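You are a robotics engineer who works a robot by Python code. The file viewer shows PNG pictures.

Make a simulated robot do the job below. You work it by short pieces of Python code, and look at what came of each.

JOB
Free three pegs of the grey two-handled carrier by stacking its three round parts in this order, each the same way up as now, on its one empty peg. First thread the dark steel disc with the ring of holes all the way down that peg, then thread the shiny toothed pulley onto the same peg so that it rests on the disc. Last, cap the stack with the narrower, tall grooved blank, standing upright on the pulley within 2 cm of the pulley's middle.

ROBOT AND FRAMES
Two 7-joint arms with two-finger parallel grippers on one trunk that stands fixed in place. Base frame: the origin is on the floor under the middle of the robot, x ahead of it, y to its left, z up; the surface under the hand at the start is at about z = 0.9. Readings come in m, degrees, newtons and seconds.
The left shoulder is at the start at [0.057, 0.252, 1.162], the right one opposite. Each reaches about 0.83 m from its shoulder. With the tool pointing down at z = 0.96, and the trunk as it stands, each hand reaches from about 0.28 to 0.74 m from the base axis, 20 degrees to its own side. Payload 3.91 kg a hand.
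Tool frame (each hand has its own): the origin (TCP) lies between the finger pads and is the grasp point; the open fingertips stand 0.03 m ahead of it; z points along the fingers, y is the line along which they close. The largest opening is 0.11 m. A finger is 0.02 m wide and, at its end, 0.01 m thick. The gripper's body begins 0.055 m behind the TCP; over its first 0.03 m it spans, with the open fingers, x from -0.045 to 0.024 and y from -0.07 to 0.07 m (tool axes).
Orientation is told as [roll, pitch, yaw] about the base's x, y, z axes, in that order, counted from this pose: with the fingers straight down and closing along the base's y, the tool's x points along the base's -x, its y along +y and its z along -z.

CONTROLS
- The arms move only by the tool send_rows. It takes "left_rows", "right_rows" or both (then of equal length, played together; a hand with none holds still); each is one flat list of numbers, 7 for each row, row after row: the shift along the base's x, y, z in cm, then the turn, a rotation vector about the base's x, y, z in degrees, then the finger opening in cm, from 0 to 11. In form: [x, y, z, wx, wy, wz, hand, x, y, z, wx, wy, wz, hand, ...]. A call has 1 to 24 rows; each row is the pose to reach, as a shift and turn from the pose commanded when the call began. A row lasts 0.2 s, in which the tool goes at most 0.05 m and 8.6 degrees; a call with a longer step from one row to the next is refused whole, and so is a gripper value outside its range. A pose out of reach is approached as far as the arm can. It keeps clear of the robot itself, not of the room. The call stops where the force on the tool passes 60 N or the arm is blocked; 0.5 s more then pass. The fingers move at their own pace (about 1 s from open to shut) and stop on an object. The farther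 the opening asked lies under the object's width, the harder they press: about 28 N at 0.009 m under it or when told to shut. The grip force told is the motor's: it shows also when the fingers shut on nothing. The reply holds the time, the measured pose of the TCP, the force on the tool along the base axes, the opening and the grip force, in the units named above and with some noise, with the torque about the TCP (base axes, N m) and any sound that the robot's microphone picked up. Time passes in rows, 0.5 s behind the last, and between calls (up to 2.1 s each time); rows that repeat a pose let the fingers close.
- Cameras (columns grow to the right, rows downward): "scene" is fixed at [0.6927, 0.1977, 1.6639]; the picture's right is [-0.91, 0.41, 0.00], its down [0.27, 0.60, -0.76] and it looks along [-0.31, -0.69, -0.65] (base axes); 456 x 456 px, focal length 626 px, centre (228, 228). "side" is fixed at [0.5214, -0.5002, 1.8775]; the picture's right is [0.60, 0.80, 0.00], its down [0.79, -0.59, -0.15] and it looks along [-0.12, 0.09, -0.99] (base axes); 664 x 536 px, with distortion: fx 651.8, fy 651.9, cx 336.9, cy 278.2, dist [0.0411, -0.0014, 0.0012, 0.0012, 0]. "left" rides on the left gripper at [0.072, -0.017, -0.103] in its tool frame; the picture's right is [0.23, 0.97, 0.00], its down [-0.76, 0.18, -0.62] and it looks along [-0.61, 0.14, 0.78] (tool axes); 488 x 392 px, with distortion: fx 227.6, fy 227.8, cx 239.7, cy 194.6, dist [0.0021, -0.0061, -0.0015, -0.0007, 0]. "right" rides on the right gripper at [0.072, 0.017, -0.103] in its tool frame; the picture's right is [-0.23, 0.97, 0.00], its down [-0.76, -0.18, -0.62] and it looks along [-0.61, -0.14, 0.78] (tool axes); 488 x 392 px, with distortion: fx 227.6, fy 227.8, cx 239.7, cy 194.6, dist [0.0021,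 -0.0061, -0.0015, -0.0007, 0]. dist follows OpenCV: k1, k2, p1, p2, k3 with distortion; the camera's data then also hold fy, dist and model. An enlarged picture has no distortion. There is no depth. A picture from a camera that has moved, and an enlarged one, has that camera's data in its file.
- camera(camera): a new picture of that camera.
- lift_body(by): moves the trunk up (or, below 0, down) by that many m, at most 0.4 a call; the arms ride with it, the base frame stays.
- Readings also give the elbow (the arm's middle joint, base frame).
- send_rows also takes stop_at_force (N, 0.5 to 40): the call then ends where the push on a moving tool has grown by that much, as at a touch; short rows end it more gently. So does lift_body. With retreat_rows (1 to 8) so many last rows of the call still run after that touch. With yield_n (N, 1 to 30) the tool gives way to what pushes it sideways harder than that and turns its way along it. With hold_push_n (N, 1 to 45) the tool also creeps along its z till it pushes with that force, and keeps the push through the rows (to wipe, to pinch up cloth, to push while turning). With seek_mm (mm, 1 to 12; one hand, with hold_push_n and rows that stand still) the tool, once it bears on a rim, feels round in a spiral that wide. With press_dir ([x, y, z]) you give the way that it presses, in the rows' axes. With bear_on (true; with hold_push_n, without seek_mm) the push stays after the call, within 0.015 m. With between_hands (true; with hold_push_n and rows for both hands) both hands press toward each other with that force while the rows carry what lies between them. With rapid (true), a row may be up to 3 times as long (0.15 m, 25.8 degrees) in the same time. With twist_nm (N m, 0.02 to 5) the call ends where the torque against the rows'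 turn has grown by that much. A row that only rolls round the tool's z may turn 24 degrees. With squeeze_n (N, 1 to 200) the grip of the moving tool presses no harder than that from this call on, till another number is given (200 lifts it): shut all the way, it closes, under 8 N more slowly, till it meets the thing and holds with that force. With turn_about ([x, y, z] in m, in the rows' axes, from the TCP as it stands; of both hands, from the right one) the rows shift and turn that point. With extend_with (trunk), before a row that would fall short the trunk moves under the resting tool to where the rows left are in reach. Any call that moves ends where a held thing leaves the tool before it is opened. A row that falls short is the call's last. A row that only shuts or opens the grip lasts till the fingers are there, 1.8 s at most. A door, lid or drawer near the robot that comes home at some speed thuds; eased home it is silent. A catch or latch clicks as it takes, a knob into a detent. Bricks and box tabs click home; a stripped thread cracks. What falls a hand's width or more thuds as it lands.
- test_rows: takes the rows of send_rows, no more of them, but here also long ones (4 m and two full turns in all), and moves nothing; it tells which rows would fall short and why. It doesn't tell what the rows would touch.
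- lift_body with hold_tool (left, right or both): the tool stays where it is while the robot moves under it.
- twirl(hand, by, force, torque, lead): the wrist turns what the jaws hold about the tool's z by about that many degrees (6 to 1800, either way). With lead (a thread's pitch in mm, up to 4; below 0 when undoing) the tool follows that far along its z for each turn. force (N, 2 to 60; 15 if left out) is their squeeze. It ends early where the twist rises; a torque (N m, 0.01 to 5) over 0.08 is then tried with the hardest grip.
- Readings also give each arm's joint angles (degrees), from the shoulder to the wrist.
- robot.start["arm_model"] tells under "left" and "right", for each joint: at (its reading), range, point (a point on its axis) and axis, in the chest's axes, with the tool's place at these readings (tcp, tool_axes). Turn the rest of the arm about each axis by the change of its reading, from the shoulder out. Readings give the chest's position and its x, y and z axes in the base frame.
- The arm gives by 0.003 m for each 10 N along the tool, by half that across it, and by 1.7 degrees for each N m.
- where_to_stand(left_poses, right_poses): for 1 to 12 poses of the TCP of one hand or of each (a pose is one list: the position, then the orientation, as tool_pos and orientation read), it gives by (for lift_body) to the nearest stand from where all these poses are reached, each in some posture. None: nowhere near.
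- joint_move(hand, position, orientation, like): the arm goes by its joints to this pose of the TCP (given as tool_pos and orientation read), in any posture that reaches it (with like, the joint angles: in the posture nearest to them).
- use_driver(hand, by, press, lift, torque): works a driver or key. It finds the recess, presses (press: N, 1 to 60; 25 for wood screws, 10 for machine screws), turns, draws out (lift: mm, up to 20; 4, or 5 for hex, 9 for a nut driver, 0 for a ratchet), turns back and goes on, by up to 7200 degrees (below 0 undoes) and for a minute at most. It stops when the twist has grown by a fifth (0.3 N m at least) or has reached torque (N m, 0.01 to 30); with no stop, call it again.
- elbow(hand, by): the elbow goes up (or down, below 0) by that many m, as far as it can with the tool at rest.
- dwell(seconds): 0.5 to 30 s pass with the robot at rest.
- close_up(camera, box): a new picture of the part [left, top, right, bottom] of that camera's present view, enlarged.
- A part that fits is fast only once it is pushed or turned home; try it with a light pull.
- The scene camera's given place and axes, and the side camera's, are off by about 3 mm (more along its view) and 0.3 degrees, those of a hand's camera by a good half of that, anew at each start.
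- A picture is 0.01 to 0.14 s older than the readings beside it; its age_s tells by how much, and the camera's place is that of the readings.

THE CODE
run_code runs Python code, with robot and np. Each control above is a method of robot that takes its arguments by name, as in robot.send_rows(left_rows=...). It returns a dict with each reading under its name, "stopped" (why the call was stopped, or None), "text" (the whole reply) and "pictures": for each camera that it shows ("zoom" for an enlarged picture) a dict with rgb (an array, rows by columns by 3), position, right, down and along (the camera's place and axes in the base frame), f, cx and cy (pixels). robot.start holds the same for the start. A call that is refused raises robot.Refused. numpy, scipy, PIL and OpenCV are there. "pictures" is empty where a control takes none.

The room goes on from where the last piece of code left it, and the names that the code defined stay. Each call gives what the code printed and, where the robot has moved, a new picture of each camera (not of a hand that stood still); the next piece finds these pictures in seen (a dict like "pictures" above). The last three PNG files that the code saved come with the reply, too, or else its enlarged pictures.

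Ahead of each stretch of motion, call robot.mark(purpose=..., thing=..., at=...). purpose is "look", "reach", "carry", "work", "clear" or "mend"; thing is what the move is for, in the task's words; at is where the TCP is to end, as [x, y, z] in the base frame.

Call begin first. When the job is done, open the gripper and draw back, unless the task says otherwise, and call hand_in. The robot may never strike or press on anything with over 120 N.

Request:
begin()

```text
The code runs in /workdir/runs/start0.
t: 0.0
left_tool_pos: [0.4307, -0.0414, 1.2267]
left_orientation: [0.0, 0.1, 0.1]
left_force: [-0.7, 0.5, 0.1]
left_wrist_torque: [0.0, 0.01, 0.01]
left_opening: 0.1099
left_gripper_force: 0.1
left_joint angles: [139.6, 2.8, -77.3, 77.1, 112.7, -108.0, 80.9]
left_elbow: [0.3559, 0.2352, 1.3107]
right_tool_pos: [0.4022, -0.4601, 1.128]
right_orientation: [-0.1, 0.0, 0.0]
right_force: [-0.3, -0.3, 0.2]
right_wrist_torque: [-0.01, 0.0, -0.02]
right_opening: 0.11
right_gripper_force: 0.1
right_joint angles: [12.6, 111.6, 23.1, 106.2, 113.2, -93.6, 23.5]
right_elbow: [0.1154, -0.5579, 1.2869]
trunk travel left (down, up): [-0.423, 0.091]
chest position: [0.0399, -0.0006, 1.1701]
chest axes: [[0.9113, 0.0004, -0.4116], [-0.0004, 1.0, 0.0], [0.4116, 0.0002, 0.9113]]
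at 0 s; pictures: scene, right, left, side
```

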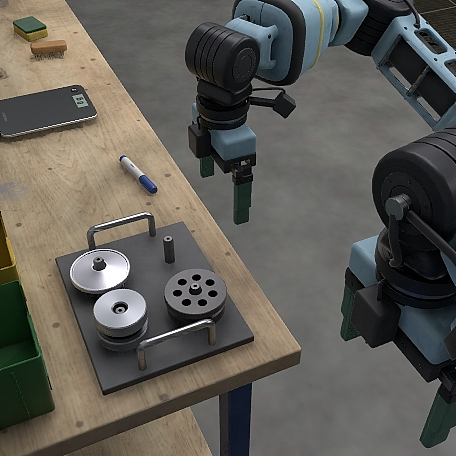

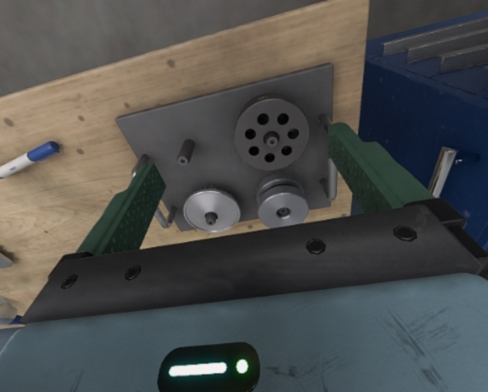

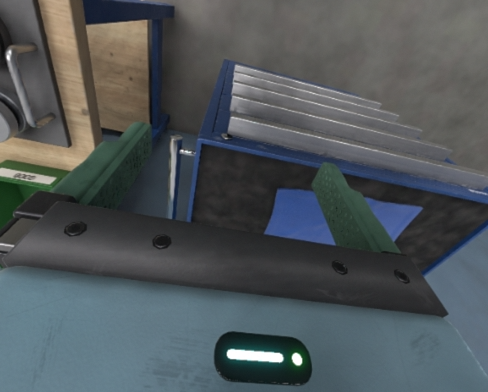

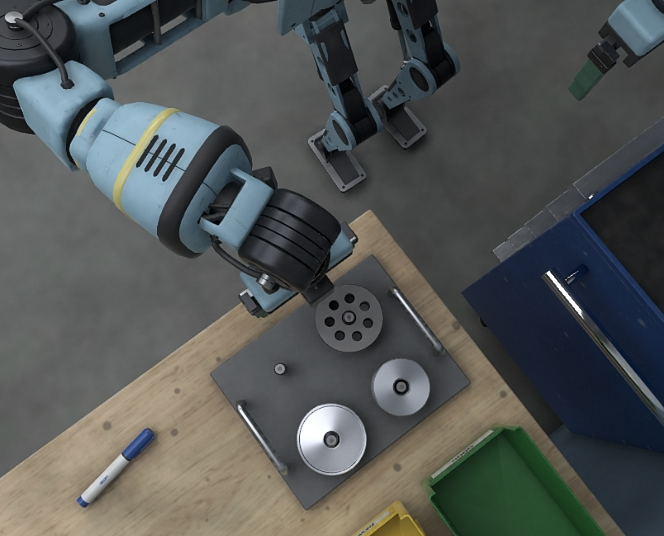

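```python
from PIL import Image
import json
print(robot.start.keys())
for k,v in robot.start['pictures'].items():
    print(k, {a:(b if a!='rgb' else b.shape) for a,b in v.items()})
print(robot.start['arm_model'])
z1=robot.close_up(camera='scene', box=[40,190,270,420])
z2=robot.close_up(camera='side', box=[200,245,480,525])
z3=robot.close_up(camera='right', box=[110,50,350,250])
for z in (z1,z2,z3):
    print(z['text']); print({a:(b if a!='rgb' else b.shape) for a,b in z['pictures']['zoom'].items()})
```

```text
dict_keys(['stopped', 'text', 't', 'left_tool_pos', 'left_orientation', 'left_force', 'left_wrist_torque', 'left_opening', 'left_gripper_force', 'left_joint angles', 'left_elbow', 'right_tool_pos', 'right_orientation', 'right_force', 'right_wrist_torque', 'right_opening', 'right_gripper_force', 'right_joint angles', 'right_elbow', 'trunk travel left (down, up)', 'chest position', 'chest axes', 'pictures', 'arm_model'])
scene {'position': array([0.6927, 0.1977, 1.6639]), 'right': array([-0.9112,  0.412 ,  0.    ]), 'down': array([ 0.2692,  0.5955, -0.7569]), 'along': array([-0.3118, -0.6897, -0.6535]), 'f': 626.4, 'cx': 228.0, 'cy': 228.0, 'age_s': 0.067, 'rgb': (456, 456, 3)}
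right {'position': array([ 0.3311, -0.4434,  1.231 ]), 'right': array([ 2.273e-01,  9.738e-01, -1.000e-04]), 'down': array([ 0.7618, -0.1778,  0.623 ]), 'along': array([ 0.6066, -0.1417, -0.7823]), 'f': 227.6, 'cx': 239.7, 'cy': 194.6, 'fy': 227.8, 'dist': array([ 0.0021, -0.0061, -0.0015, -0.0007,  0.    ]), 'model': 'radial', 'age_s': 0.043, 'rgb': (392, 488, 3)}
left {'position': array([ 0.357 , -0.0605,  1.3293]), 'right': array([-2.290e-01,  9.734e-01, -2.000e-04]), 'down': array([0.7617, 0.1793, 0.6226]), 'along': array([ 0.6061,  0.1424, -0.7825]), 'f': 227.6, 'cx': 239.7, 'cy': 194.6, 'fy': 227.8, 'dist': array([ 0.0021, -0.0061, -0.0015, -0.0007,  0.    ]), 'model': 'radial', 'age_s': 0.022, 'rgb': (392, 488, 3)}
side {'position': array([ 0.5214, -0.5002,  1.8775]), 'right': array([0.5987, 0.8009, 0.    ]), 'down': array([ 0.7913, -0.5915, -0.155 ]), 'along': array([-0.1241,  0.0928, -0.9879]), 'f': 651.8, 'cx': 336.9, 'cy': 278.2, 'fy': 651.9, 'dist': array([ 0.0411, -0.0014,  0.0012,  0.0012,  0.    ]), 'model': 'radial', 'age_s': 0.069, 'rgb': (536, 664, 3)}
{'left': {'at': [139.6, 2.78, -77.28, 77.07, 112.71, -108.03, 80.86], 'range': [[-66.0, 170.0], [-23.0, 147.0], [-147.0, 147.0], [2.0, 144.0], [-164.0, 164.0], [-115.0, 115.0], [-172.0, 172.0]], 'point': [[0.02, 0.182, 0.0], [0.02, 0.252, 0.0], [0.0846, 0.2569, 0.0759], [0.2313, 0.2389, 0.2585], [0.2523, 0.1546, 0.3134], [0.2547, -0.0415, 0.3853], [0.2773, -0.0415, 0.3352]], 'axis': [[0.0, -1.0, 0.0], [-0.7615, 0.0, 0.6481], [-0.6474, -0.0486, -0.7606], [0.7498, -0.2198, -0.6241], [-0.0114, 0.9388, -0.3444], [-0.8998, -0.1598, -0.406], [-0.4112, -0.0003, 0.9115]], 'slides': [False, False, False, False, False, False, False], 'tcp': [0.3328, -0.0414, 0.2121], 'tool_axes': [[-0.9115, -0.001, -0.4112], [-0.0011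, 1.0, -0.0001], [0.4112, 0.0003, -0.9115]]}, 'right': {'at': [12.63, 111.64, 23.07, 106.19, 113.24, -93.6, 23.52], 'range': [[-66.0, 170.0], [-23.0, 147.0], [-147.0, 147.0], [2.0, 144.0], [-164.0, 164.0], [-115.0, 115.0], [-172.0, 172.0]], 'point': [[0.02, -0.182, 0.0], [0.02, -0.252, 0.0], [0.012, -0.3448, 0.0359], [0.0177, -0.557, 0.1364], [0.1017, -0.5435, 0.1941], [0.2705, -0.4604, 0.2848], [0.2932, -0.4604, 0.2347]], 'axis': [[0.0, -1.0, 0.0], [-0.9758, 0.0, -0.2186], [-0.0806, -0.9295, 0.3598], [-0.5693, 0.3392, 0.7489], [0.8082, 0.3979, 0.4342], [0.3631, -0.9171, 0.1645], [0.412, -0.0003, -0.9112]], 'slides': [False, False, False, False, False, False, False], 'tcp': [0.3488, -0.4604, 0.1117], 'tool_axes': [[-0.9112, 0.0005, -0.412], [0.0006, 1.0, -0.0001], [0.412, -0.0003, -0.9112]]}}
1.98 times; it has an f, cx and cy of its own
{'position': array([0.6927, 0.1977, 1.6639]), 'right': array([-0.9112,  0.412 ,  0.    ]), 'down': array([ 0.2692,  0.5955, -0.7569]), 'along': array([-0.3118, -0.6897, -0.6535]), 'f': 1242.0, 'cx': 372.7, 'cy': 75.3, 'age_s': 0.067, 'rgb': (456, 456, 3)}
1.93 times; it has an f, cx and cy of its own
{'position': array([ 0.5214, -0.5002,  1.8775]), 'right': array([0.5987, 0.8009, 0.    ]), 'down': array([ 0.7913, -0.5915, -0.155 ]), 'along': array([-0.1241,  0.0928, -0.9879]), 'f': 1256.6, 'cx': 326.2, 'cy': 63.9, 'age_s': 0.069, 'rgb': (536, 664, 3)}
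1.96 times; it has an f, cx and cy of its own
{'position': array([ 0.3311, -0.4434,  1.231 ]), 'right': array([ 2.273e-01,  9.738e-01, -1.000e-04]), 'down': array([ 0.7618, -0.1778,  0.623 ]), 'along': array([ 0.6066, -0.1417, -0.7823]), 'f': 446.3, 'cx': 262.7, 'cy': 282.7, 'age_s': 0.043, 'rgb': (392, 488, 3)}
at 0 s; pictures: 002_zoom.png, 003_zoom.png, 004_zoom.png
```

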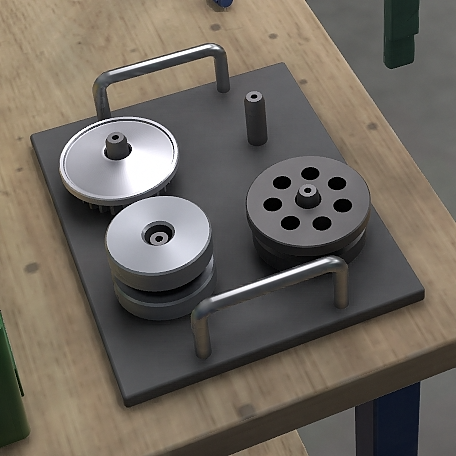

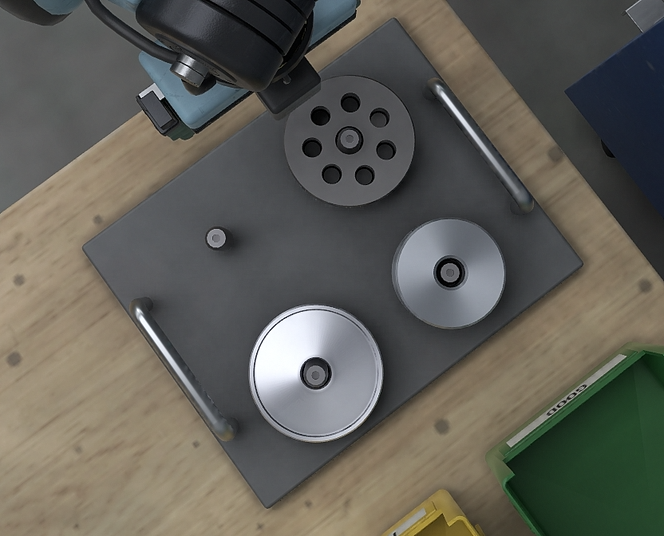

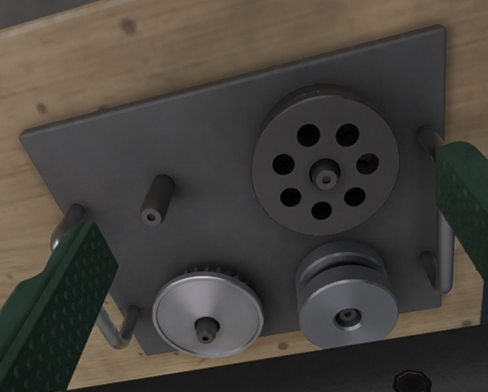

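```python
def zoom(cam, box, name=None):
    z=robot.close_up(camera=cam, box=box)['pictures']['zoom']
    if name: Image.fromarray(z['rgb']).save(name)
    return z
Z={}
Z['sc_disc']=zoom('scene',[156,256,236,336])
Z['sc_pul']=zoom('scene',[60,232,140,312])
Z['sc_blank']=zoom('scene',[82,280,162,360])
Z['sc_peg']=zoom('scene',[130,212,206,288])
def tile(keys,name,s=1,ncol=2):
    ims=[Z[k]['rgb'] if isinstance(k,str) else k for k in keys]
    rows=[np.hstack(ims[i:i+ncol]) for i in range(0,len(ims),ncol)]
    im=Image.fromarray(np.vstack(rows))
    if s!=1: im=im.resize((int(im.width*s),int(im.height*s)),Image.LANCZOS)
    im.save(name)
tile(['sc_disc','sc_pul','sc_blank','sc_peg'],'a.png')
Z['si_disc']=zoom('side',[294,273,405,363])
Z['si_pul']=zoom('side',[277,394,388,484])
Z['si_blank']=zoom('side',[346,342,457,432])
Z['si_peg']=zoom('side',[225,324,336,414])
tile(['si_disc','si_pul','si_blank','si_peg'],'b.png')
Z['r_disc']=zoom('right',[220,90,324,174])
Z['r_pul']=zoom('right',[170,175,252,241])
Z['r_blank']=zoom('right',[242,168,324,234])
Z['r_peg']=zoom('right',[145,120,227,186])
tile(['r_disc','r_pul','r_blank','r_peg'],'c.png')
```

```text
at 0 s; pictures: a.png, b.png, c.png
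```

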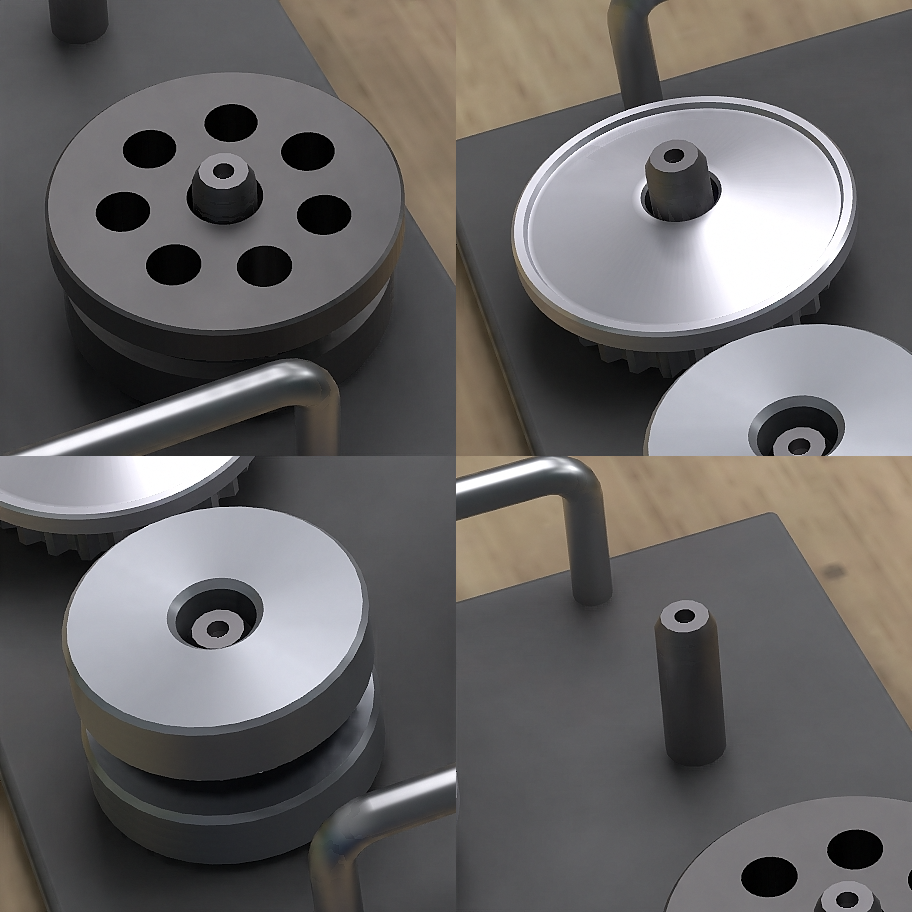

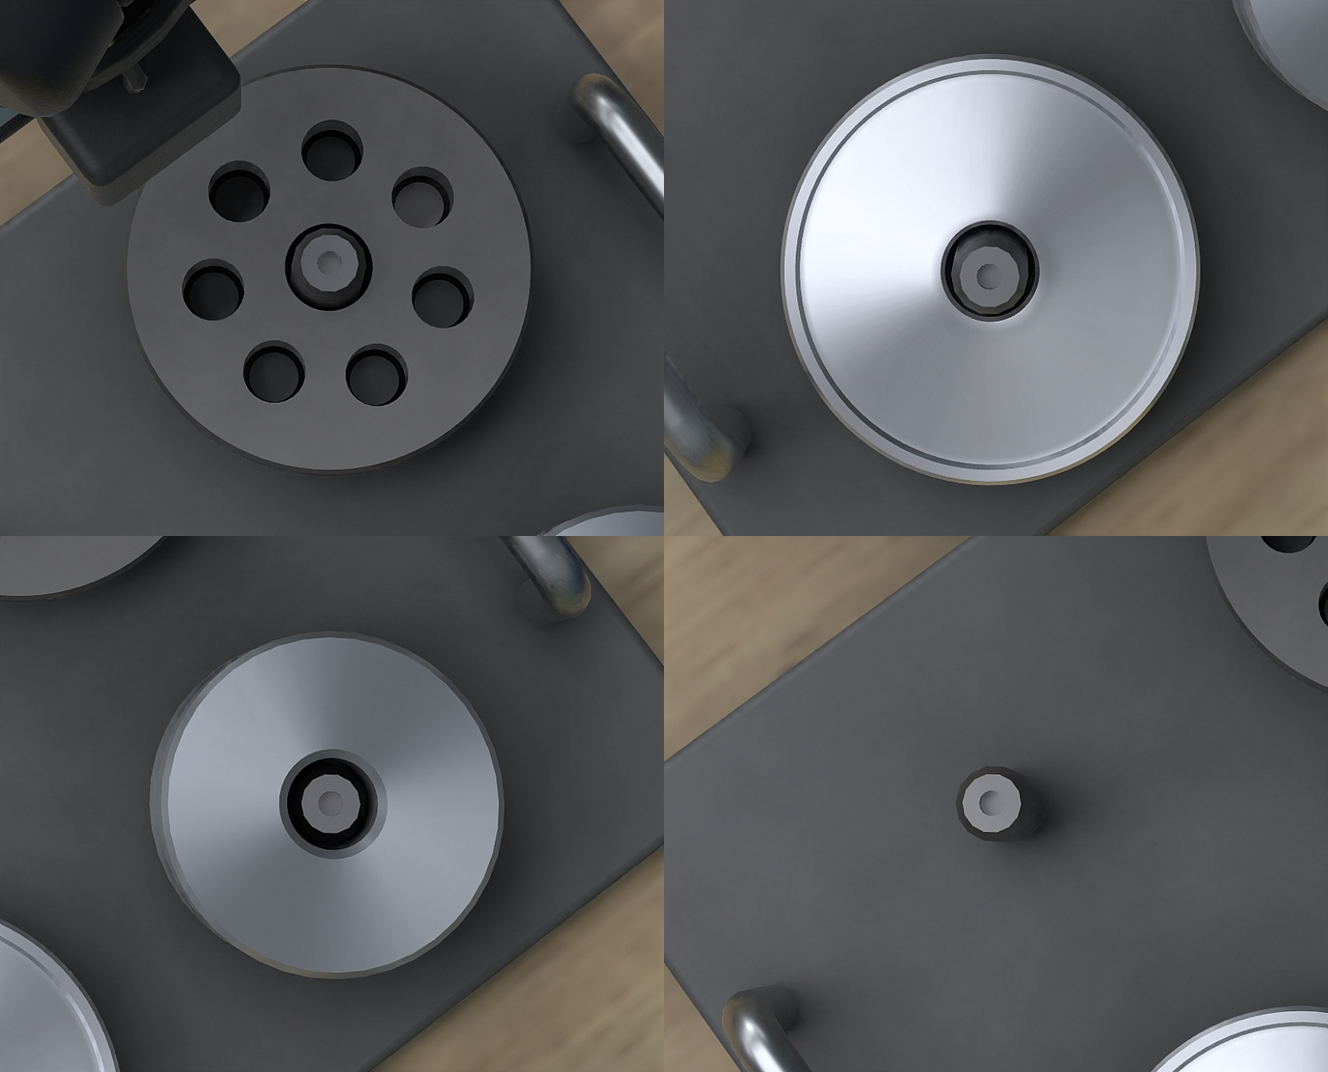

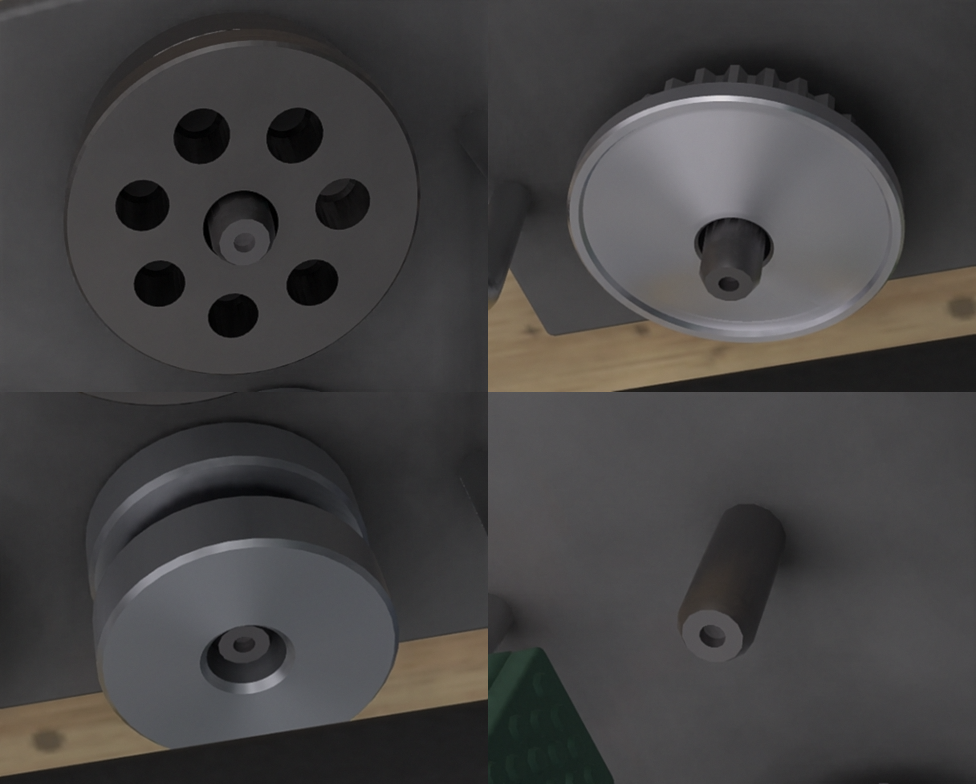

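```python
def ray(c,u,v):
    d=c['along']+c['right']*(u-c['cx'])/c['f']+c['down']*(v-c['cy'])/c.get('fy',c['f'])
    return np.array(c['position']),d/np.linalg.norm(d)
def proj(c,P):
    P=np.atleast_2d(P)-c['position']
    z=P@c['along']
    return np.stack([c['cx']+c['f']*(P@c['right'])/z, c['cy']+c.get('fy',c['f'])*(P@c['down'])/z],1)
def tri(rs):
    A=np.zeros((3,3));b=np.zeros(3)
    for o,d in rs:
        M=np.eye(3)-np.outer(d,d);A+=M;b+=M@o
    p=np.linalg.solve(A,b)
    return p,[np.linalg.norm(np.cross(p-o,d)) for o,d in rs]
def onz(c,u,v,z):
    o,d=ray(c,u,v);return o+d*(z-o[2])/d[2]
np.set_printoptions(precision=4,suppress=True)
obs={'disc':[(223.5,170.5),(329,263),(244.5,241.5)],'pul':[(217.5,155.5),(324.5,276),(240.5,283.5)],'blank':[(218,172.5),(330.5,267.5),(244.5,252.5)],'peg':[(228.5,160),(328,267),(224.5,243.5)]}
for k,o in obs.items():
    rs=[ray(Z[p+k],*uv) for p,uv in zip(['sc_','si_','r_'],o)]
    print(k,tri(rs),'\n  sc/si',tri(rs[:2])[0],' sc/r',tri([rs[0],rs[2]])[0],' si/r',tri(rs[1:])[0])
    print('   f',[Z[p+k]['f'] for p in ['sc_','si_','r_']])
```

```text
disc (array([ 0.4621, -0.4334,  0.9682]), [np.float64(0.0005292569032086419), np.float64(0.0011028053984800774), np.float64(0.0009083147698261812)]) 
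  sc/si [ 0.4618 -0.4343  0.967 ]  sc/r [ 0.4626 -0.4328  0.9685]  si/r [ 0.4615 -0.4335  0.9698]
   f [3570.6, 3890.6, 1063.6]
pul (array([ 0.5817, -0.5528,  0.9675]), [np.float64(0.0007360615159346255), np.float64(0.0016575681828774676), np.float64(0.0014958627911990253)]) 
  sc/si [ 0.5814 -0.5542  0.9663]  sc/r [ 0.5823 -0.5517  0.968 ]  si/r [ 0.5811 -0.5525  0.968 ]
   f [3570.6, 3907.2, 1351.0]
blank (array([ 0.5816, -0.4333,  0.9678]), [np.float64(0.0004539366275731559), np.float64(0.0012597012942956358), np.float64(0.0011353701616019503)]) 
  sc/si [ 0.5814 -0.4344  0.9664]  sc/r [ 0.5819 -0.4324  0.9682]  si/r [ 0.5809 -0.4333  0.9686]
   f [3570.6, 3897.7, 1351.0]
peg (array([ 0.4624, -0.5527,  0.9681]), [np.float64(0.000601785050623517), np.float64(0.0014405072790390557), np.float64(0.0013112929728287895)]) 
  sc/si [ 0.4619 -0.5539  0.9672]  sc/r [ 0.4629 -0.5517  0.9687]  si/r [ 0.462  -0.5525  0.9684]
   f [3758.5, 3894.1, 1352.8]
at 0 s; pictures: none, as the robot has not moved
```

```python
PT={k:tri([ray(Z[p+k],*uv) for p,uv in zip(['sc_','si_','r_'],o)])[0] for k,o in obs.items()}
# shift each zoom's principal point so its peg top fits the common estimate
ZC={}
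for k,o in obs.items():
    for p,uv in zip(['sc_','si_','r_'],o):
        c=dict(Z[p+k]); e=np.array(uv)-proj(c,PT[k])[0]; c['cx']+=e[0]; c['cy']+=e[1]; ZC[p+k]=c
# disc holes
hs_sc=[(231,122.5),(308,151),(324,214.5),(264.5,266),(173.5,264.5),(123,211.5),(149,148.5)]
hs_si=[(332,150.5),(422.5,197),(443,297),(377,375),(274,371.5),(213,290),(239.5,191.5)]
hs_r=[(202,136),(295,135),(343,204),(312.5,282.5),(233,315.5),(159.5,283.5),(142.5,205)]
for z in (0.950,0.953,0.956,0.959):
    print(z,[np.mean([onz(ZC[p+'disc'],*uv,z) for uv in h],0)[:2] for p,h in zip(['sc_','si_','r_'],[hs_sc,hs_si,hs_r])])
import cv2
def circ(cx,cy,z,r,n=120):
    t=np.linspace(0,2*np.pi,n);return np.stack([cx+r*np.cos(t),cy+r*np.sin(t),np.full(n,z)],1)
def overlay(c,circs,s=2,gain=1.0):
    im=cv2.resize(c['rgb'],None,fx=s,fy=s,interpolation=cv2.INTER_CUBIC)
    if gain!=1: im=(255*(im/255.)**(1/gain)).astype(np.uint8)
    cols=[(255,0,0),(0,255,0),(0,160,255),(255,255,0),(255,0,255),(0,255,255)]
    for i,cc in enumerate(circs):
        uv=proj(c,circ(*cc))*s
        for p in uv: cv2.circle(im,(int(round(p[0]-.5)),int(round(p[1]-.5))),1,cols[i%6],-1)
    return im
from scipy.optimize import least_squares
def fitcirc(views,x0):
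    def res(x):
        return np.concatenate([[np.linalg.norm(onz(c,u,v,x[2])[:2]-x[:2])-x[3] for u,v in pts] for c,pts in views])
    r=least_squares(res,x0,x_scale=0.001);return r.x,np.abs(r.fun).max()
print('disc top',fitcirc([(ZC['sc_disc'],[(49,203),(226,72),(401,195),(226,330)]),(ZC['si_disc'],[(128,268),(531,268),(329,68),(329,469)]),(ZC['r_disc'],[(68,225),(255,47),(416,195),(235,373)])],[.462,-.433,.955,.047]))
print('pul top',fitcirc([(ZC['sc_pul'],[(59,238),(245,97),(397,195),(210,335)]),(ZC['si_pul'],[(121,270),(533,270),(326,59),(326,481)]),(ZC['r_pul'],[(84,215),(245,101),(413,228),(260,341)])],[.582,-.553,.95,.047]))
print('blank top',fitcirc([(ZC['sc_blank'],[(67,175),(228,51),(363,145),(205,271)]),(ZC['si_blank'],[(168,268),(499,268),(333,101),(333,436)]),(ZC['r_blank'],[(104,275),(250,154),(394,250)])],[.582,-.433,.97,.038]))
# plate height from peg base
for z in (0.905,0.91,0.915,0.92): print(z, proj(ZC['sc_peg'],circ(*PT['peg'][:2],z,0.0083))[:,1].max(), 766-456)
```

```text
0.95 [array([ 0.4594, -0.4408]), array([ 0.4617, -0.4327]), array([ 0.4662, -0.4331])]
0.953 [array([ 0.4604, -0.4381]), array([ 0.4619, -0.433 ]), array([ 0.4647, -0.4332])]
0.956 [array([ 0.4614, -0.4354]), array([ 0.4621, -0.4332]), array([ 0.4633, -0.4333])]
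0.959 [array([ 0.4624, -0.4328]), array([ 0.4623, -0.4334]), array([ 0.4619, -0.4334])]
disc top (array([ 0.4623, -0.4333,  0.9584,  0.0476]), np.float64(0.0004956067690291624))
pul top (array([ 0.582 , -0.5525,  0.9457,  0.0478]), np.float64(0.0006839653609235774))
blank top (array([ 0.5816, -0.4332,  0.9735,  0.0378]), np.float64(0.00036562028455881107))
0.905 343.0716132965572 310
0.91 330.60011633501256 310
0.915 318.0526270242535 310
0.92 305.4284486774936 310
at 0 s; pictures: none, as the robot has not moved
```

```python
D=(.4623,-.4333);P=(.5820,-.5526);B=(.5816,-.4332)
a=overlay(ZC['sc_disc'],[(*D,.9584,.0476),(*D,.957,.0484),(*D,.947,.0484),(*D,.930,.0484),(*D,.918,.0484)],gain=2)
b=overlay(ZC['sc_pul'],[(*P,.9457,.0478),(*P,.940,.0488),(*P,.918,.042)],gain=1.6)
Image.fromarray(np.hstack([a,b])).save('a.png')
a=overlay(ZC['r_disc'],[(*D,.9584,.0476),(*D,.957,.0484),(*D,.947,.0484),(*D,.930,.0484),(*D,.918,.0484)],gain=2)
b=overlay(ZC['r_pul'],[(*P,.9457,.0478),(*P,.940,.0488),(*P,.918,.042)],gain=1.6)
Image.fromarray(np.hstack([a,b])).save('b.png')
cs=[(*B,.9735,.0378),(*B,.956,.0395),(*B,.934,.0395),(*B,.918,.0395)]
a=overlay(ZC['sc_blank'],cs,gain=1.6)
b=overlay(ZC['r_blank'],cs,gain=1.6)
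Image.fromarray(np.hstack([a[64:848],b])).save('c.png')
```

```text
at 0 s; pictures: a.png, b.png, c.png
```

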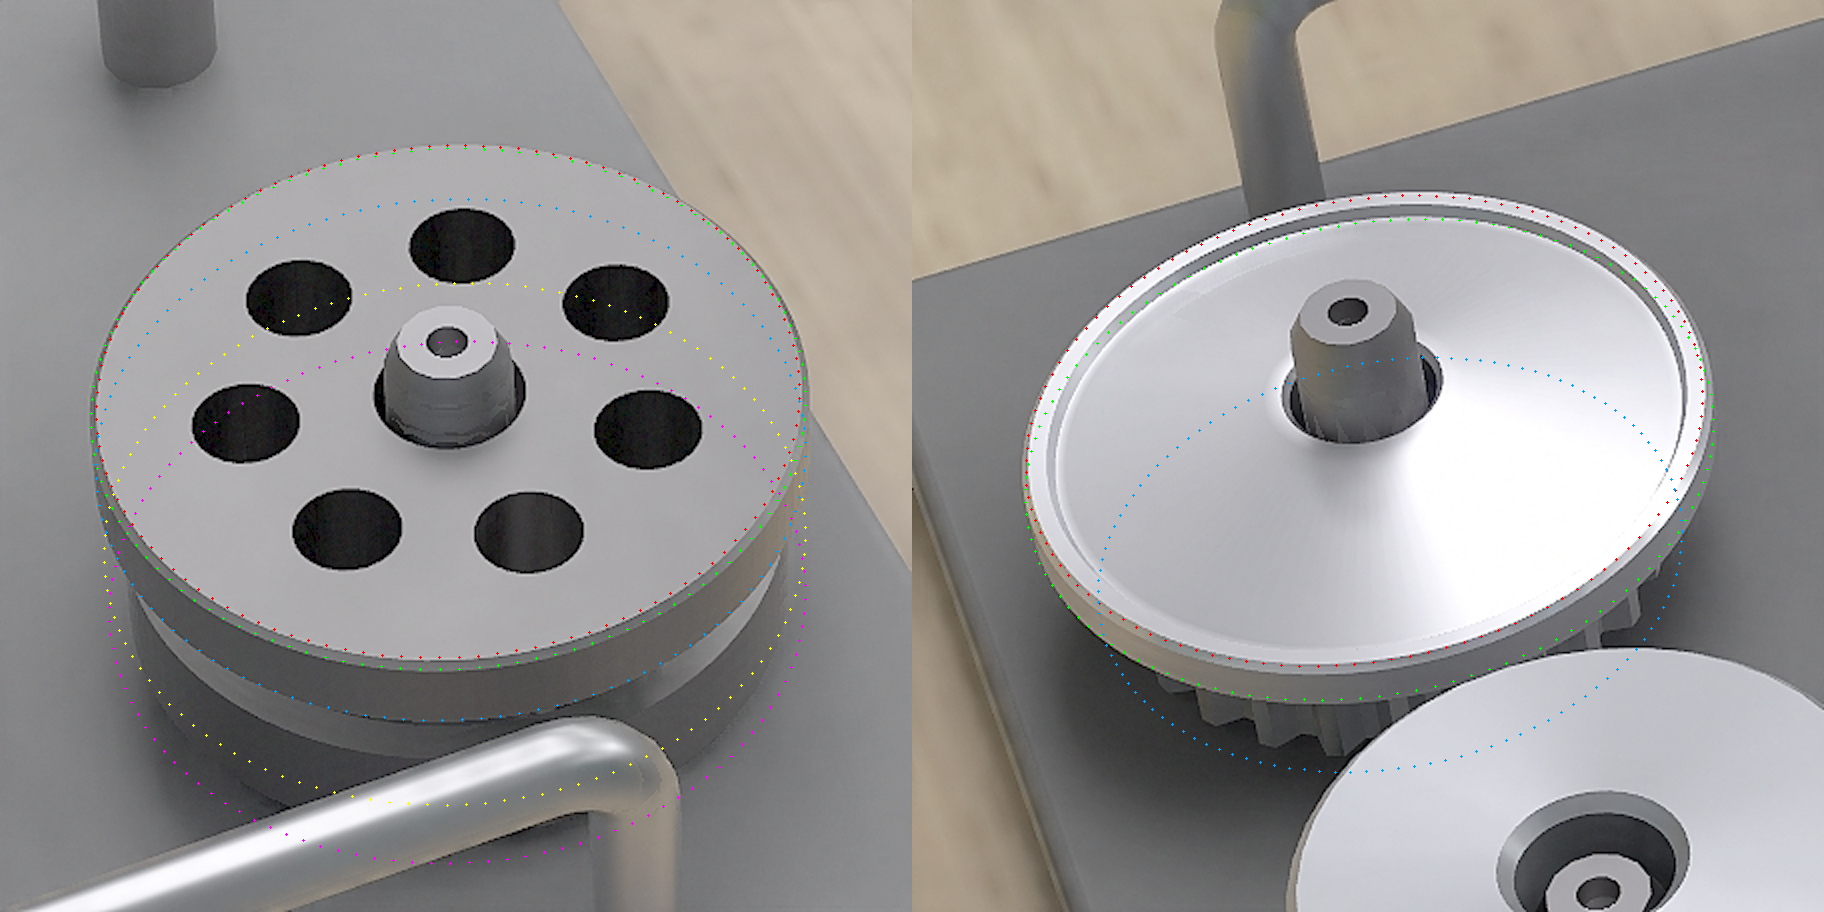

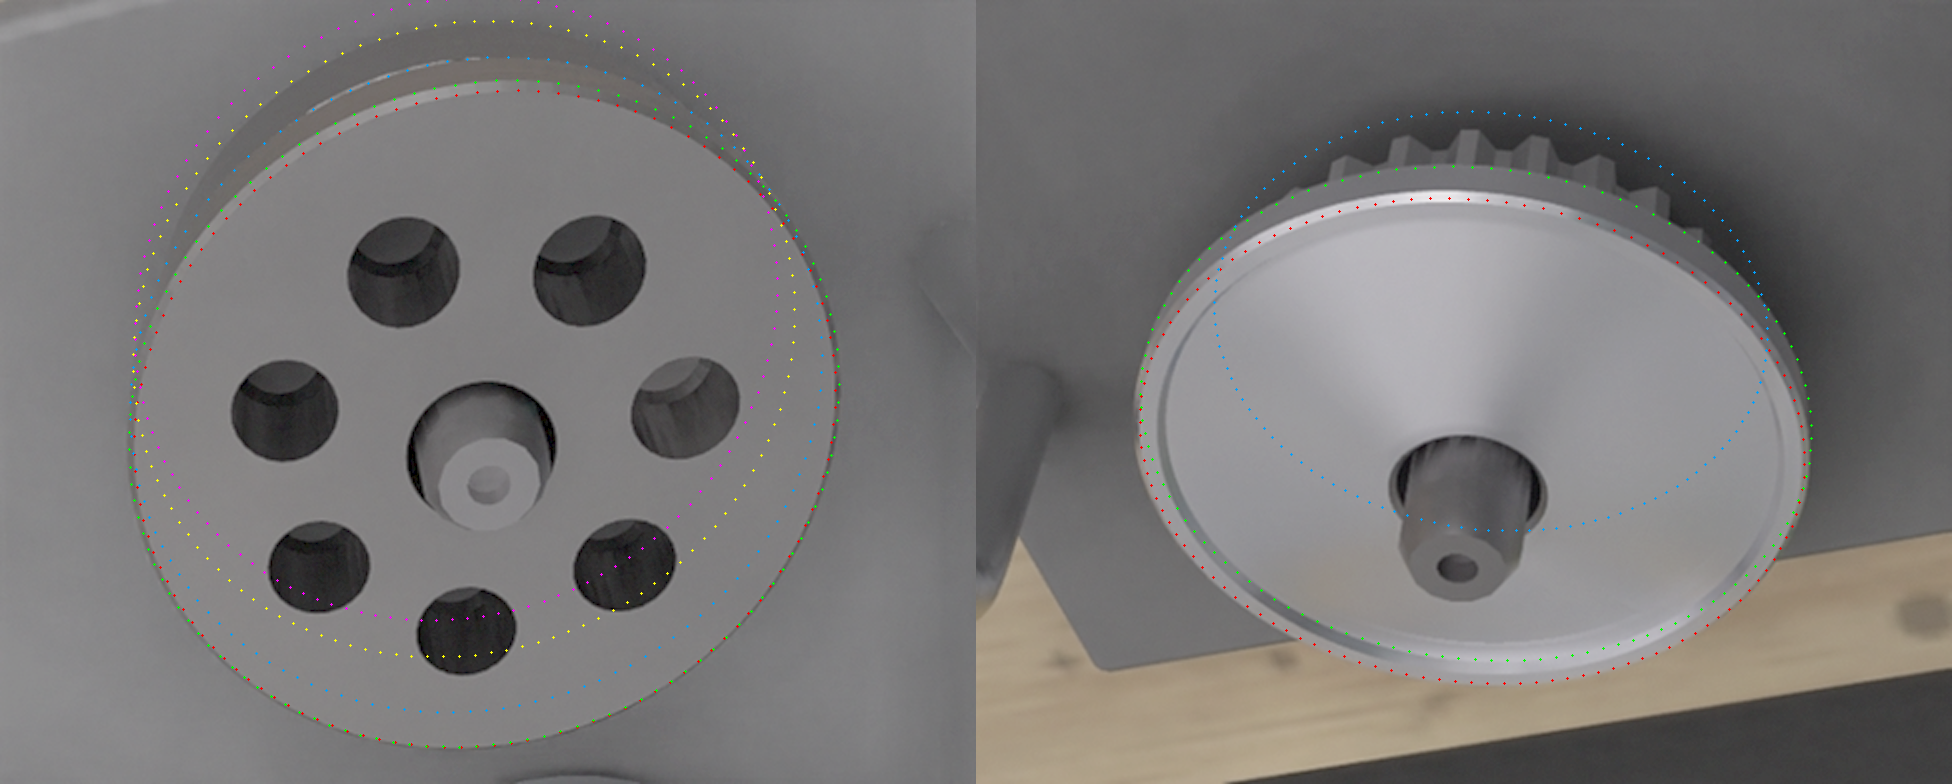

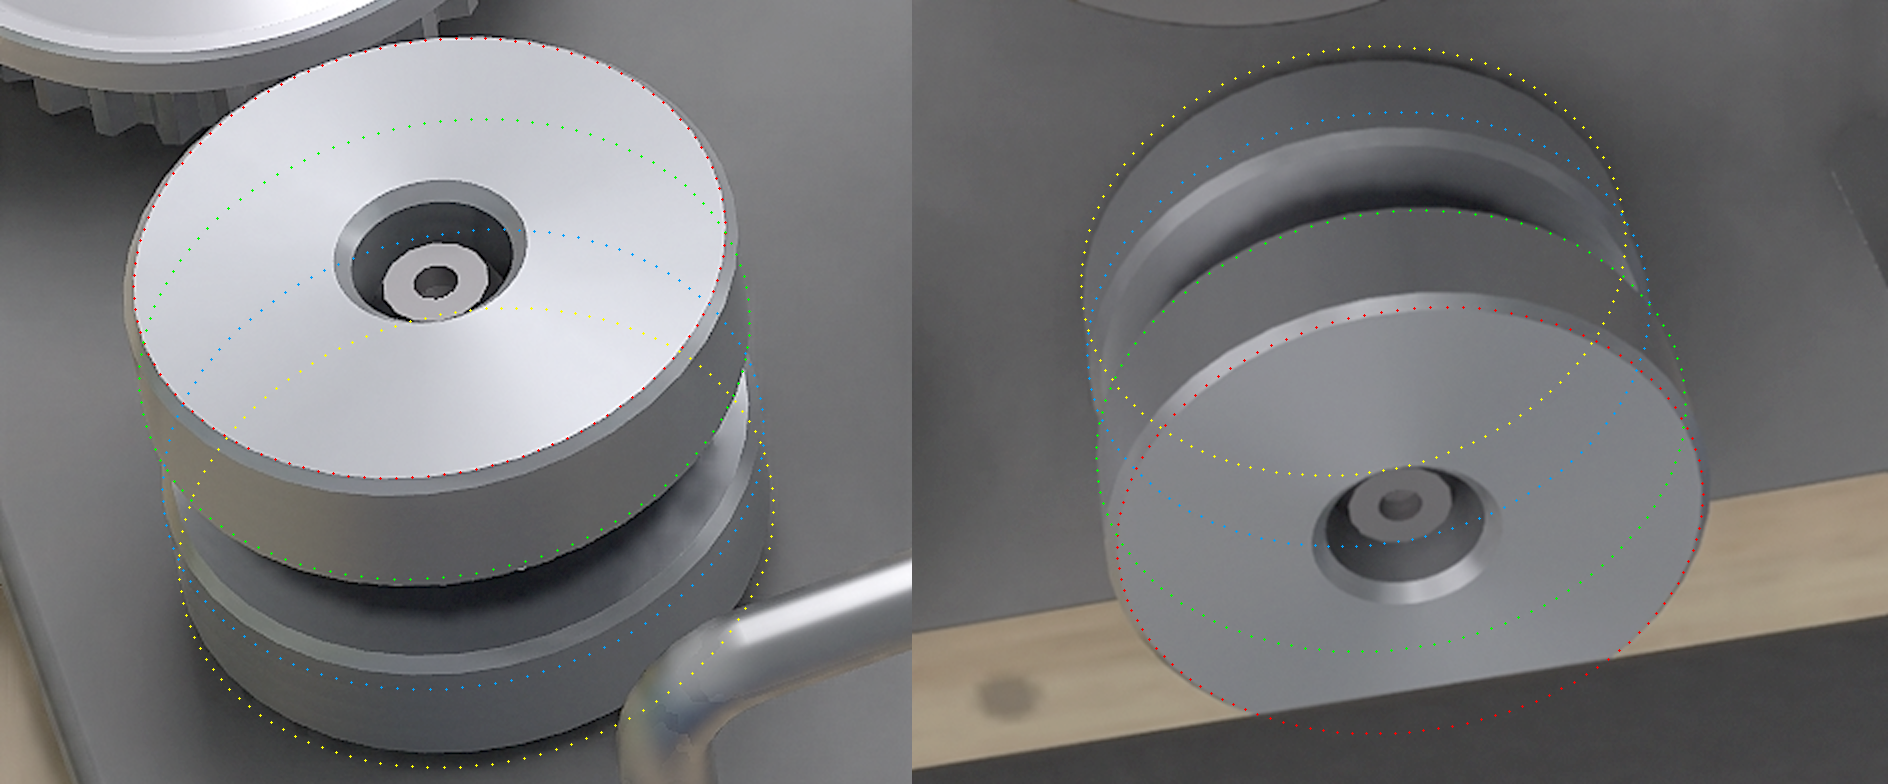

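```python
c1=z1['pictures']['zoom'];c2=z2['pictures']['zoom'];c3=z3['pictures']['zoom']
print('handle feet (scene, z=.919)',[onz(c1,*uv,.919) for uv in [(203,353),(341,302),(223,88)]])
print('handle corners',tri([ray(c1,200,310),ray(c2,527,205)]),tri([ray(c1,339,263),ray(c2,436,84)]))
print('handle corners',tri([ray(c1,100,80),ray(c2,225,435)]),tri([ray(c1,218,48),ray(c2,137,305)]))
print('plate corners',[tri([ray(c1,*a),ray(c2,*b)])[0] for a,b in [((29,136),(267,508)),((283,63),(83,247)),((425,290),(394,17)),((126,399),(583,264))]])
f=zoom('scene',[180,130,280,230],'a.png')
print(robot.test_rows(right_rows=[6,2.7,-12,0,0,52,11, 6,2.7,-17,0,0,52,11, 6,-9.3,-17,0,0,52,11, 18,-9.3,-17.5,0,0,52,11, 18,2.7,-17,0,0,52,11, 6,-9.3,-5,0,0,52,11])['text'])
```

```text
handle feet (scene, z=.919) [array([ 0.5776, -0.3572,  0.919 ]), array([ 0.4674, -0.3589,  0.919 ]), array([ 0.4683, -0.6283,  0.919 ])]
handle corners (array([ 0.5755, -0.3598,  0.9642]), [np.float64(0.0007695161514491105), np.float64(0.0007695161514491387)]) (array([ 0.4675, -0.359 ,  0.964 ]), [np.float64(0.0006470329240233065), np.float64(0.0006470329240232018)])
handle corners (array([ 0.5753, -0.6292,  0.9663]), [np.float64(0.0002449351106615959), np.float64(0.00024493511066184785)]) (array([ 0.4674, -0.627 ,  0.967 ]), [np.float64(0.0018902874499402984), np.float64(0.0018902874499403647)])
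plate corners [array([ 0.6407, -0.6428,  0.9142]), array([ 0.4038, -0.6416,  0.9162]), array([ 0.4028, -0.3455,  0.9157]), array([ 0.6394, -0.3457,  0.9139])]
every row is in reach
at 0 s; pictures: scene, side, a.png
```

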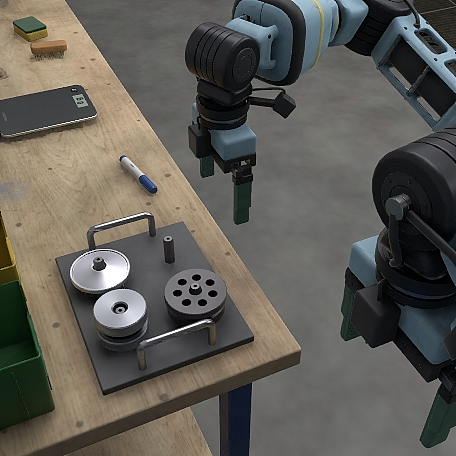

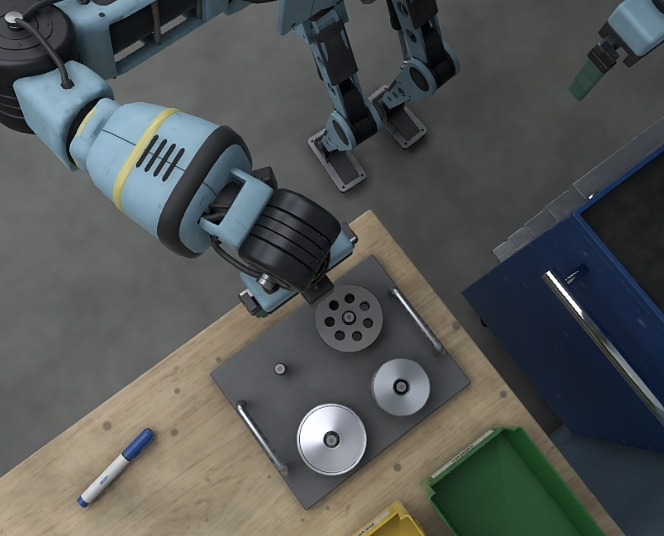

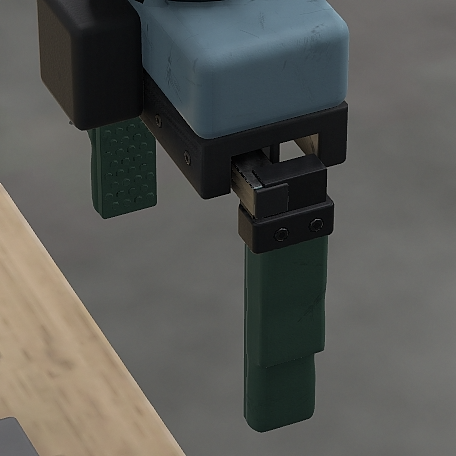

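```python
from scipy.spatial.transform import Rotation as Ro
cmd={'p':np.array(robot.start['right_tool_pos'],float),'yaw':0.0,'open':11.0}
def show(r):
    print('stopped:',r['stopped'],'| t',r['t'])
    for k in r:
        if k.startswith('right_') or 'sound' in k: print('  ',k,r[k])
def smooth_path(pts,rad):
    pts=[np.array(p,float) for p in pts];out=[pts[0]]
    for i in range(1,len(pts)-1):
        a,b,c=pts[i-1:i+2]
        rr=rad[i-1] if hasattr(rad,'__len__') else rad
        r1,r2=rr if hasattr(rr,'__len__') else (rr,rr)
        s=b+(a-b)/np.linalg.norm(a-b)*r1; e=b+(c-b)/np.linalg.norm(c-b)*r2
        for t in np.linspace(0,1,15): out.append((1-t)**2*s+2*t*(1-t)*b+t*t*e)
    out.append(pts[-1]);return np.array(out)
def plan(pts,n,yaw=None,op=None,rad=0.02,hold=0,op_span=(0,1)):
    path=smooth_path([cmd['p']]+list(pts),rad)
    L=np.r_[0,np.cumsum(np.linalg.norm(np.diff(path,axis=0),axis=1))]
    yaw=cmd['yaw'] if yaw is None else yaw; op=cmd['open'] if op is None else op
    rows=[]
    for i in range(1,n+1):
        t=i/n; s=0.5-0.5*np.cos(np.pi*t); s=0.75*s+0.25*t
        p=np.array([np.interp(s*L[-1],L,path[:,j]) for j in range(3)])
        so=np.clip((s-op_span[0])/(op_span[1]-op_span[0]),0,1)
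        rows.append([*(100*(p-cmd['p'])),0,0,s*(yaw-cmd['yaw']),cmd['open']+so*(op-cmd['open'])])
    rows+= [rows[-1]]*hold
    return np.array(rows),path[-1],yaw,op
def go(pts,n,yaw=None,op=None,rad=0.02,hold=0,op_span=(0,1),**kw):
    rows,p,yaw,op=plan(pts,n,yaw,op,rad,hold,op_span)
    r=robot.send_rows(right_rows=[float(x) for x in rows.ravel()],**kw)
    cmd.update(p=p.copy(),yaw=yaw,open=op)
    if r['stopped']: cmd['p']=np.array(r['right_tool_pos'],float); print(r['text'])
    else: show(r)
    return r
def grip(op,n=1,**kw):
    r=robot.send_rows(right_rows=[0,0,0,0,0,0,op]*n,**kw);cmd['open']=op;show(r);return r
robot.mark(purpose='reach',thing='dark steel disc with the ring of holes',at=[.4623,-.4331,.958])
r=go([[.4623,-.4331,1.07],[.4623,-.4331,1.012]],10,yaw=50,rad=0.04)
```

```text
stopped: None | t 2.5
   right_tool_pos [0.4633, -0.4331, 1.0124]
   right_orientation [0.1, -0.1, 50.0]
   right_force [-0.7, 1.0, -0.2]
   right_wrist_torque [0.01, 0.01, 0.0]
   right_opening 0.11
   right_gripper_force 0.1
   right_joint angles [-14.2, 117.8, 29.7, 103.1, 108.9, -73.9, -23.9]
   right_elbow [0.1852, -0.5382, 1.2776]
at 2 s; pictures: scene, right, side
```

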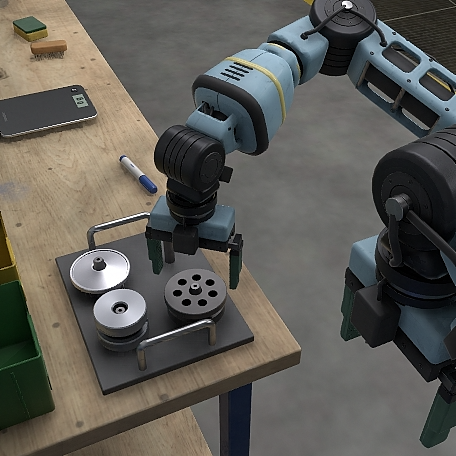

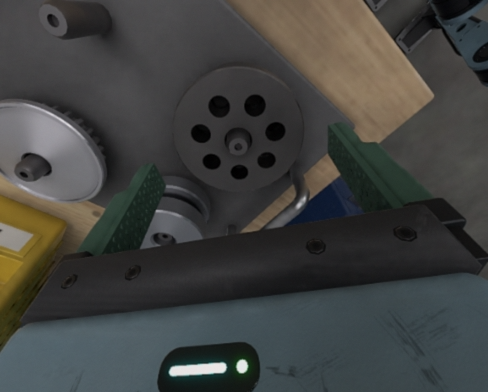

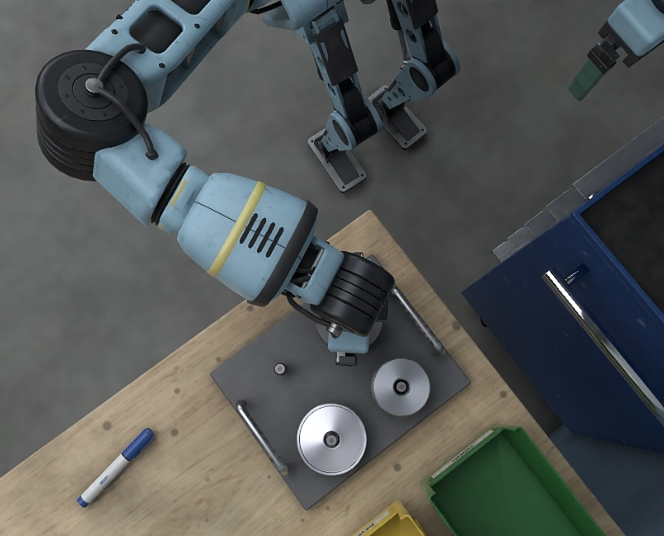

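```python
Z['r2_disc']=zoom('right',[155,62,321,195],'a.png')
Z['r2_peg']=zoom('right',[30,0,120,72])
Z['r2_pul']=zoom('right',[0,130,90,202])
Z['r2_blank']=zoom('right',[120,190,210,262])
Z['r2_f']=zoom('right',[120,60,380,269])
tile(['r2_peg','r2_pul','r2_blank','r2_f'],'b.png')
for k in PT: print(k,proj(Z['r2_'+k],PT[k]))
```

```text
disc [[245.0078 247.8587]]
pul [[126.4506 239.6817]]
blank [[243.9591 251.4995]]
peg [[121.8796 107.2375]]
at 2 s; pictures: a.png, b.png
```

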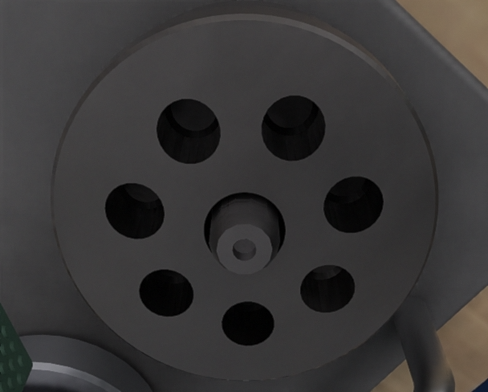

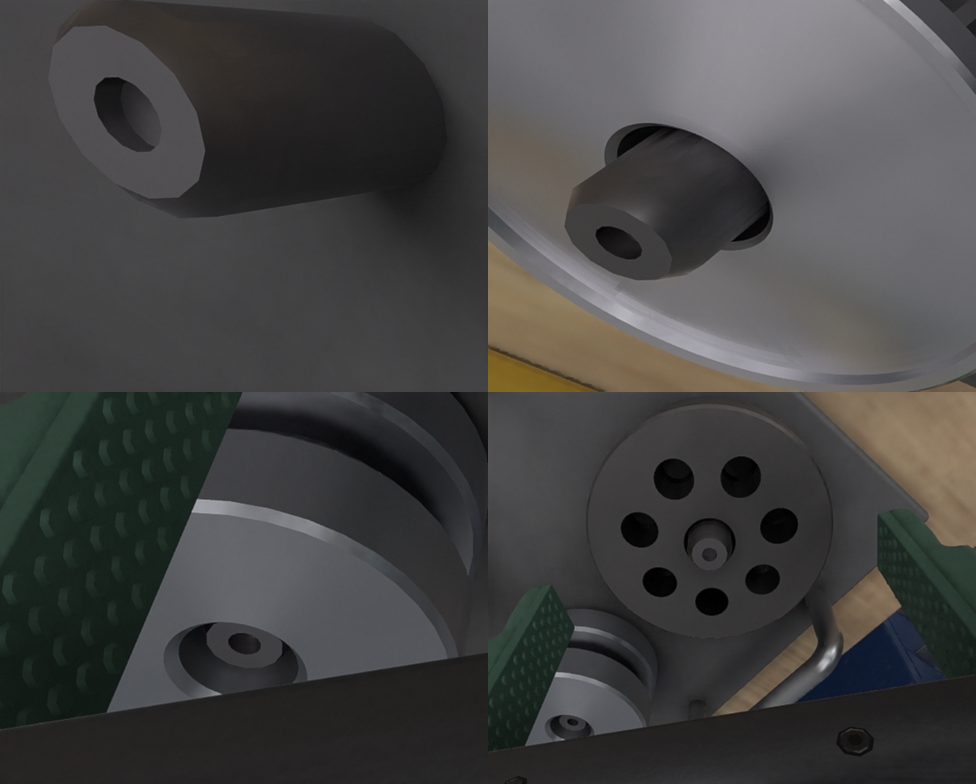

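```python
def toolR(r):
    return Ro.from_euler('xyz',r['right_orientation'],degrees=True).as_matrix()@np.diag([-1,1,-1])
R=toolR(r);p=np.array(r['right_tool_pos'])
print(proj(Z['r2_f'],[p+R@np.array(q) for q in [(.01,-.055,.03),(-.01,-.055,.03),(.01,.055,.03),(-.01,.055,.03)]]))
r=go([[.4620,-.4331,.956]],7)
if not r['stopped'] and abs(r['right_force'][2])<5:
    r=grip(8.0,2)
```

```text
[[ 64.4033 189.5272]
 [ 87.9389 233.6325]
 [380.118  121.6709]
 [380.4499 175.9331]]
stopped: None | t 4.3
   right_tool_pos [0.4634, -0.4324, 0.9556]
   right_orientation [0.1, -0.2, 50.1]
   right_force [0.3, 0.9, 0.4]
   right_wrist_torque [0.0, -0.01, 0.0]
   right_opening 0.11
   right_gripper_force 0.1
   right_joint angles [-21.1, 118.2, 28.2, 103.3, 105.6, -66.2, -22.7]
   right_elbow [0.1973, -0.5392, 1.2613]
stopped: None | t 5.2
   right_tool_pos [0.4637, -0.4326, 0.9556]
   right_orientation [0.1, -0.2, 50.1]
   right_force [1.9, -0.2, 0.7]
   right_mean force [0.37, -0.21, 0.02]
   right_wrist_torque [-0.1, -0.05, -0.07]
   right_opening 0.0979
   right_gripper_force 28.5
   right_joint angles [-21.1, 118.2, 28.2, 103.3, 105.6, -66.2, -22.7]
   right_elbow [0.1973, -0.5392, 1.2613]
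at 5 s; pictures: scene, right, side
```

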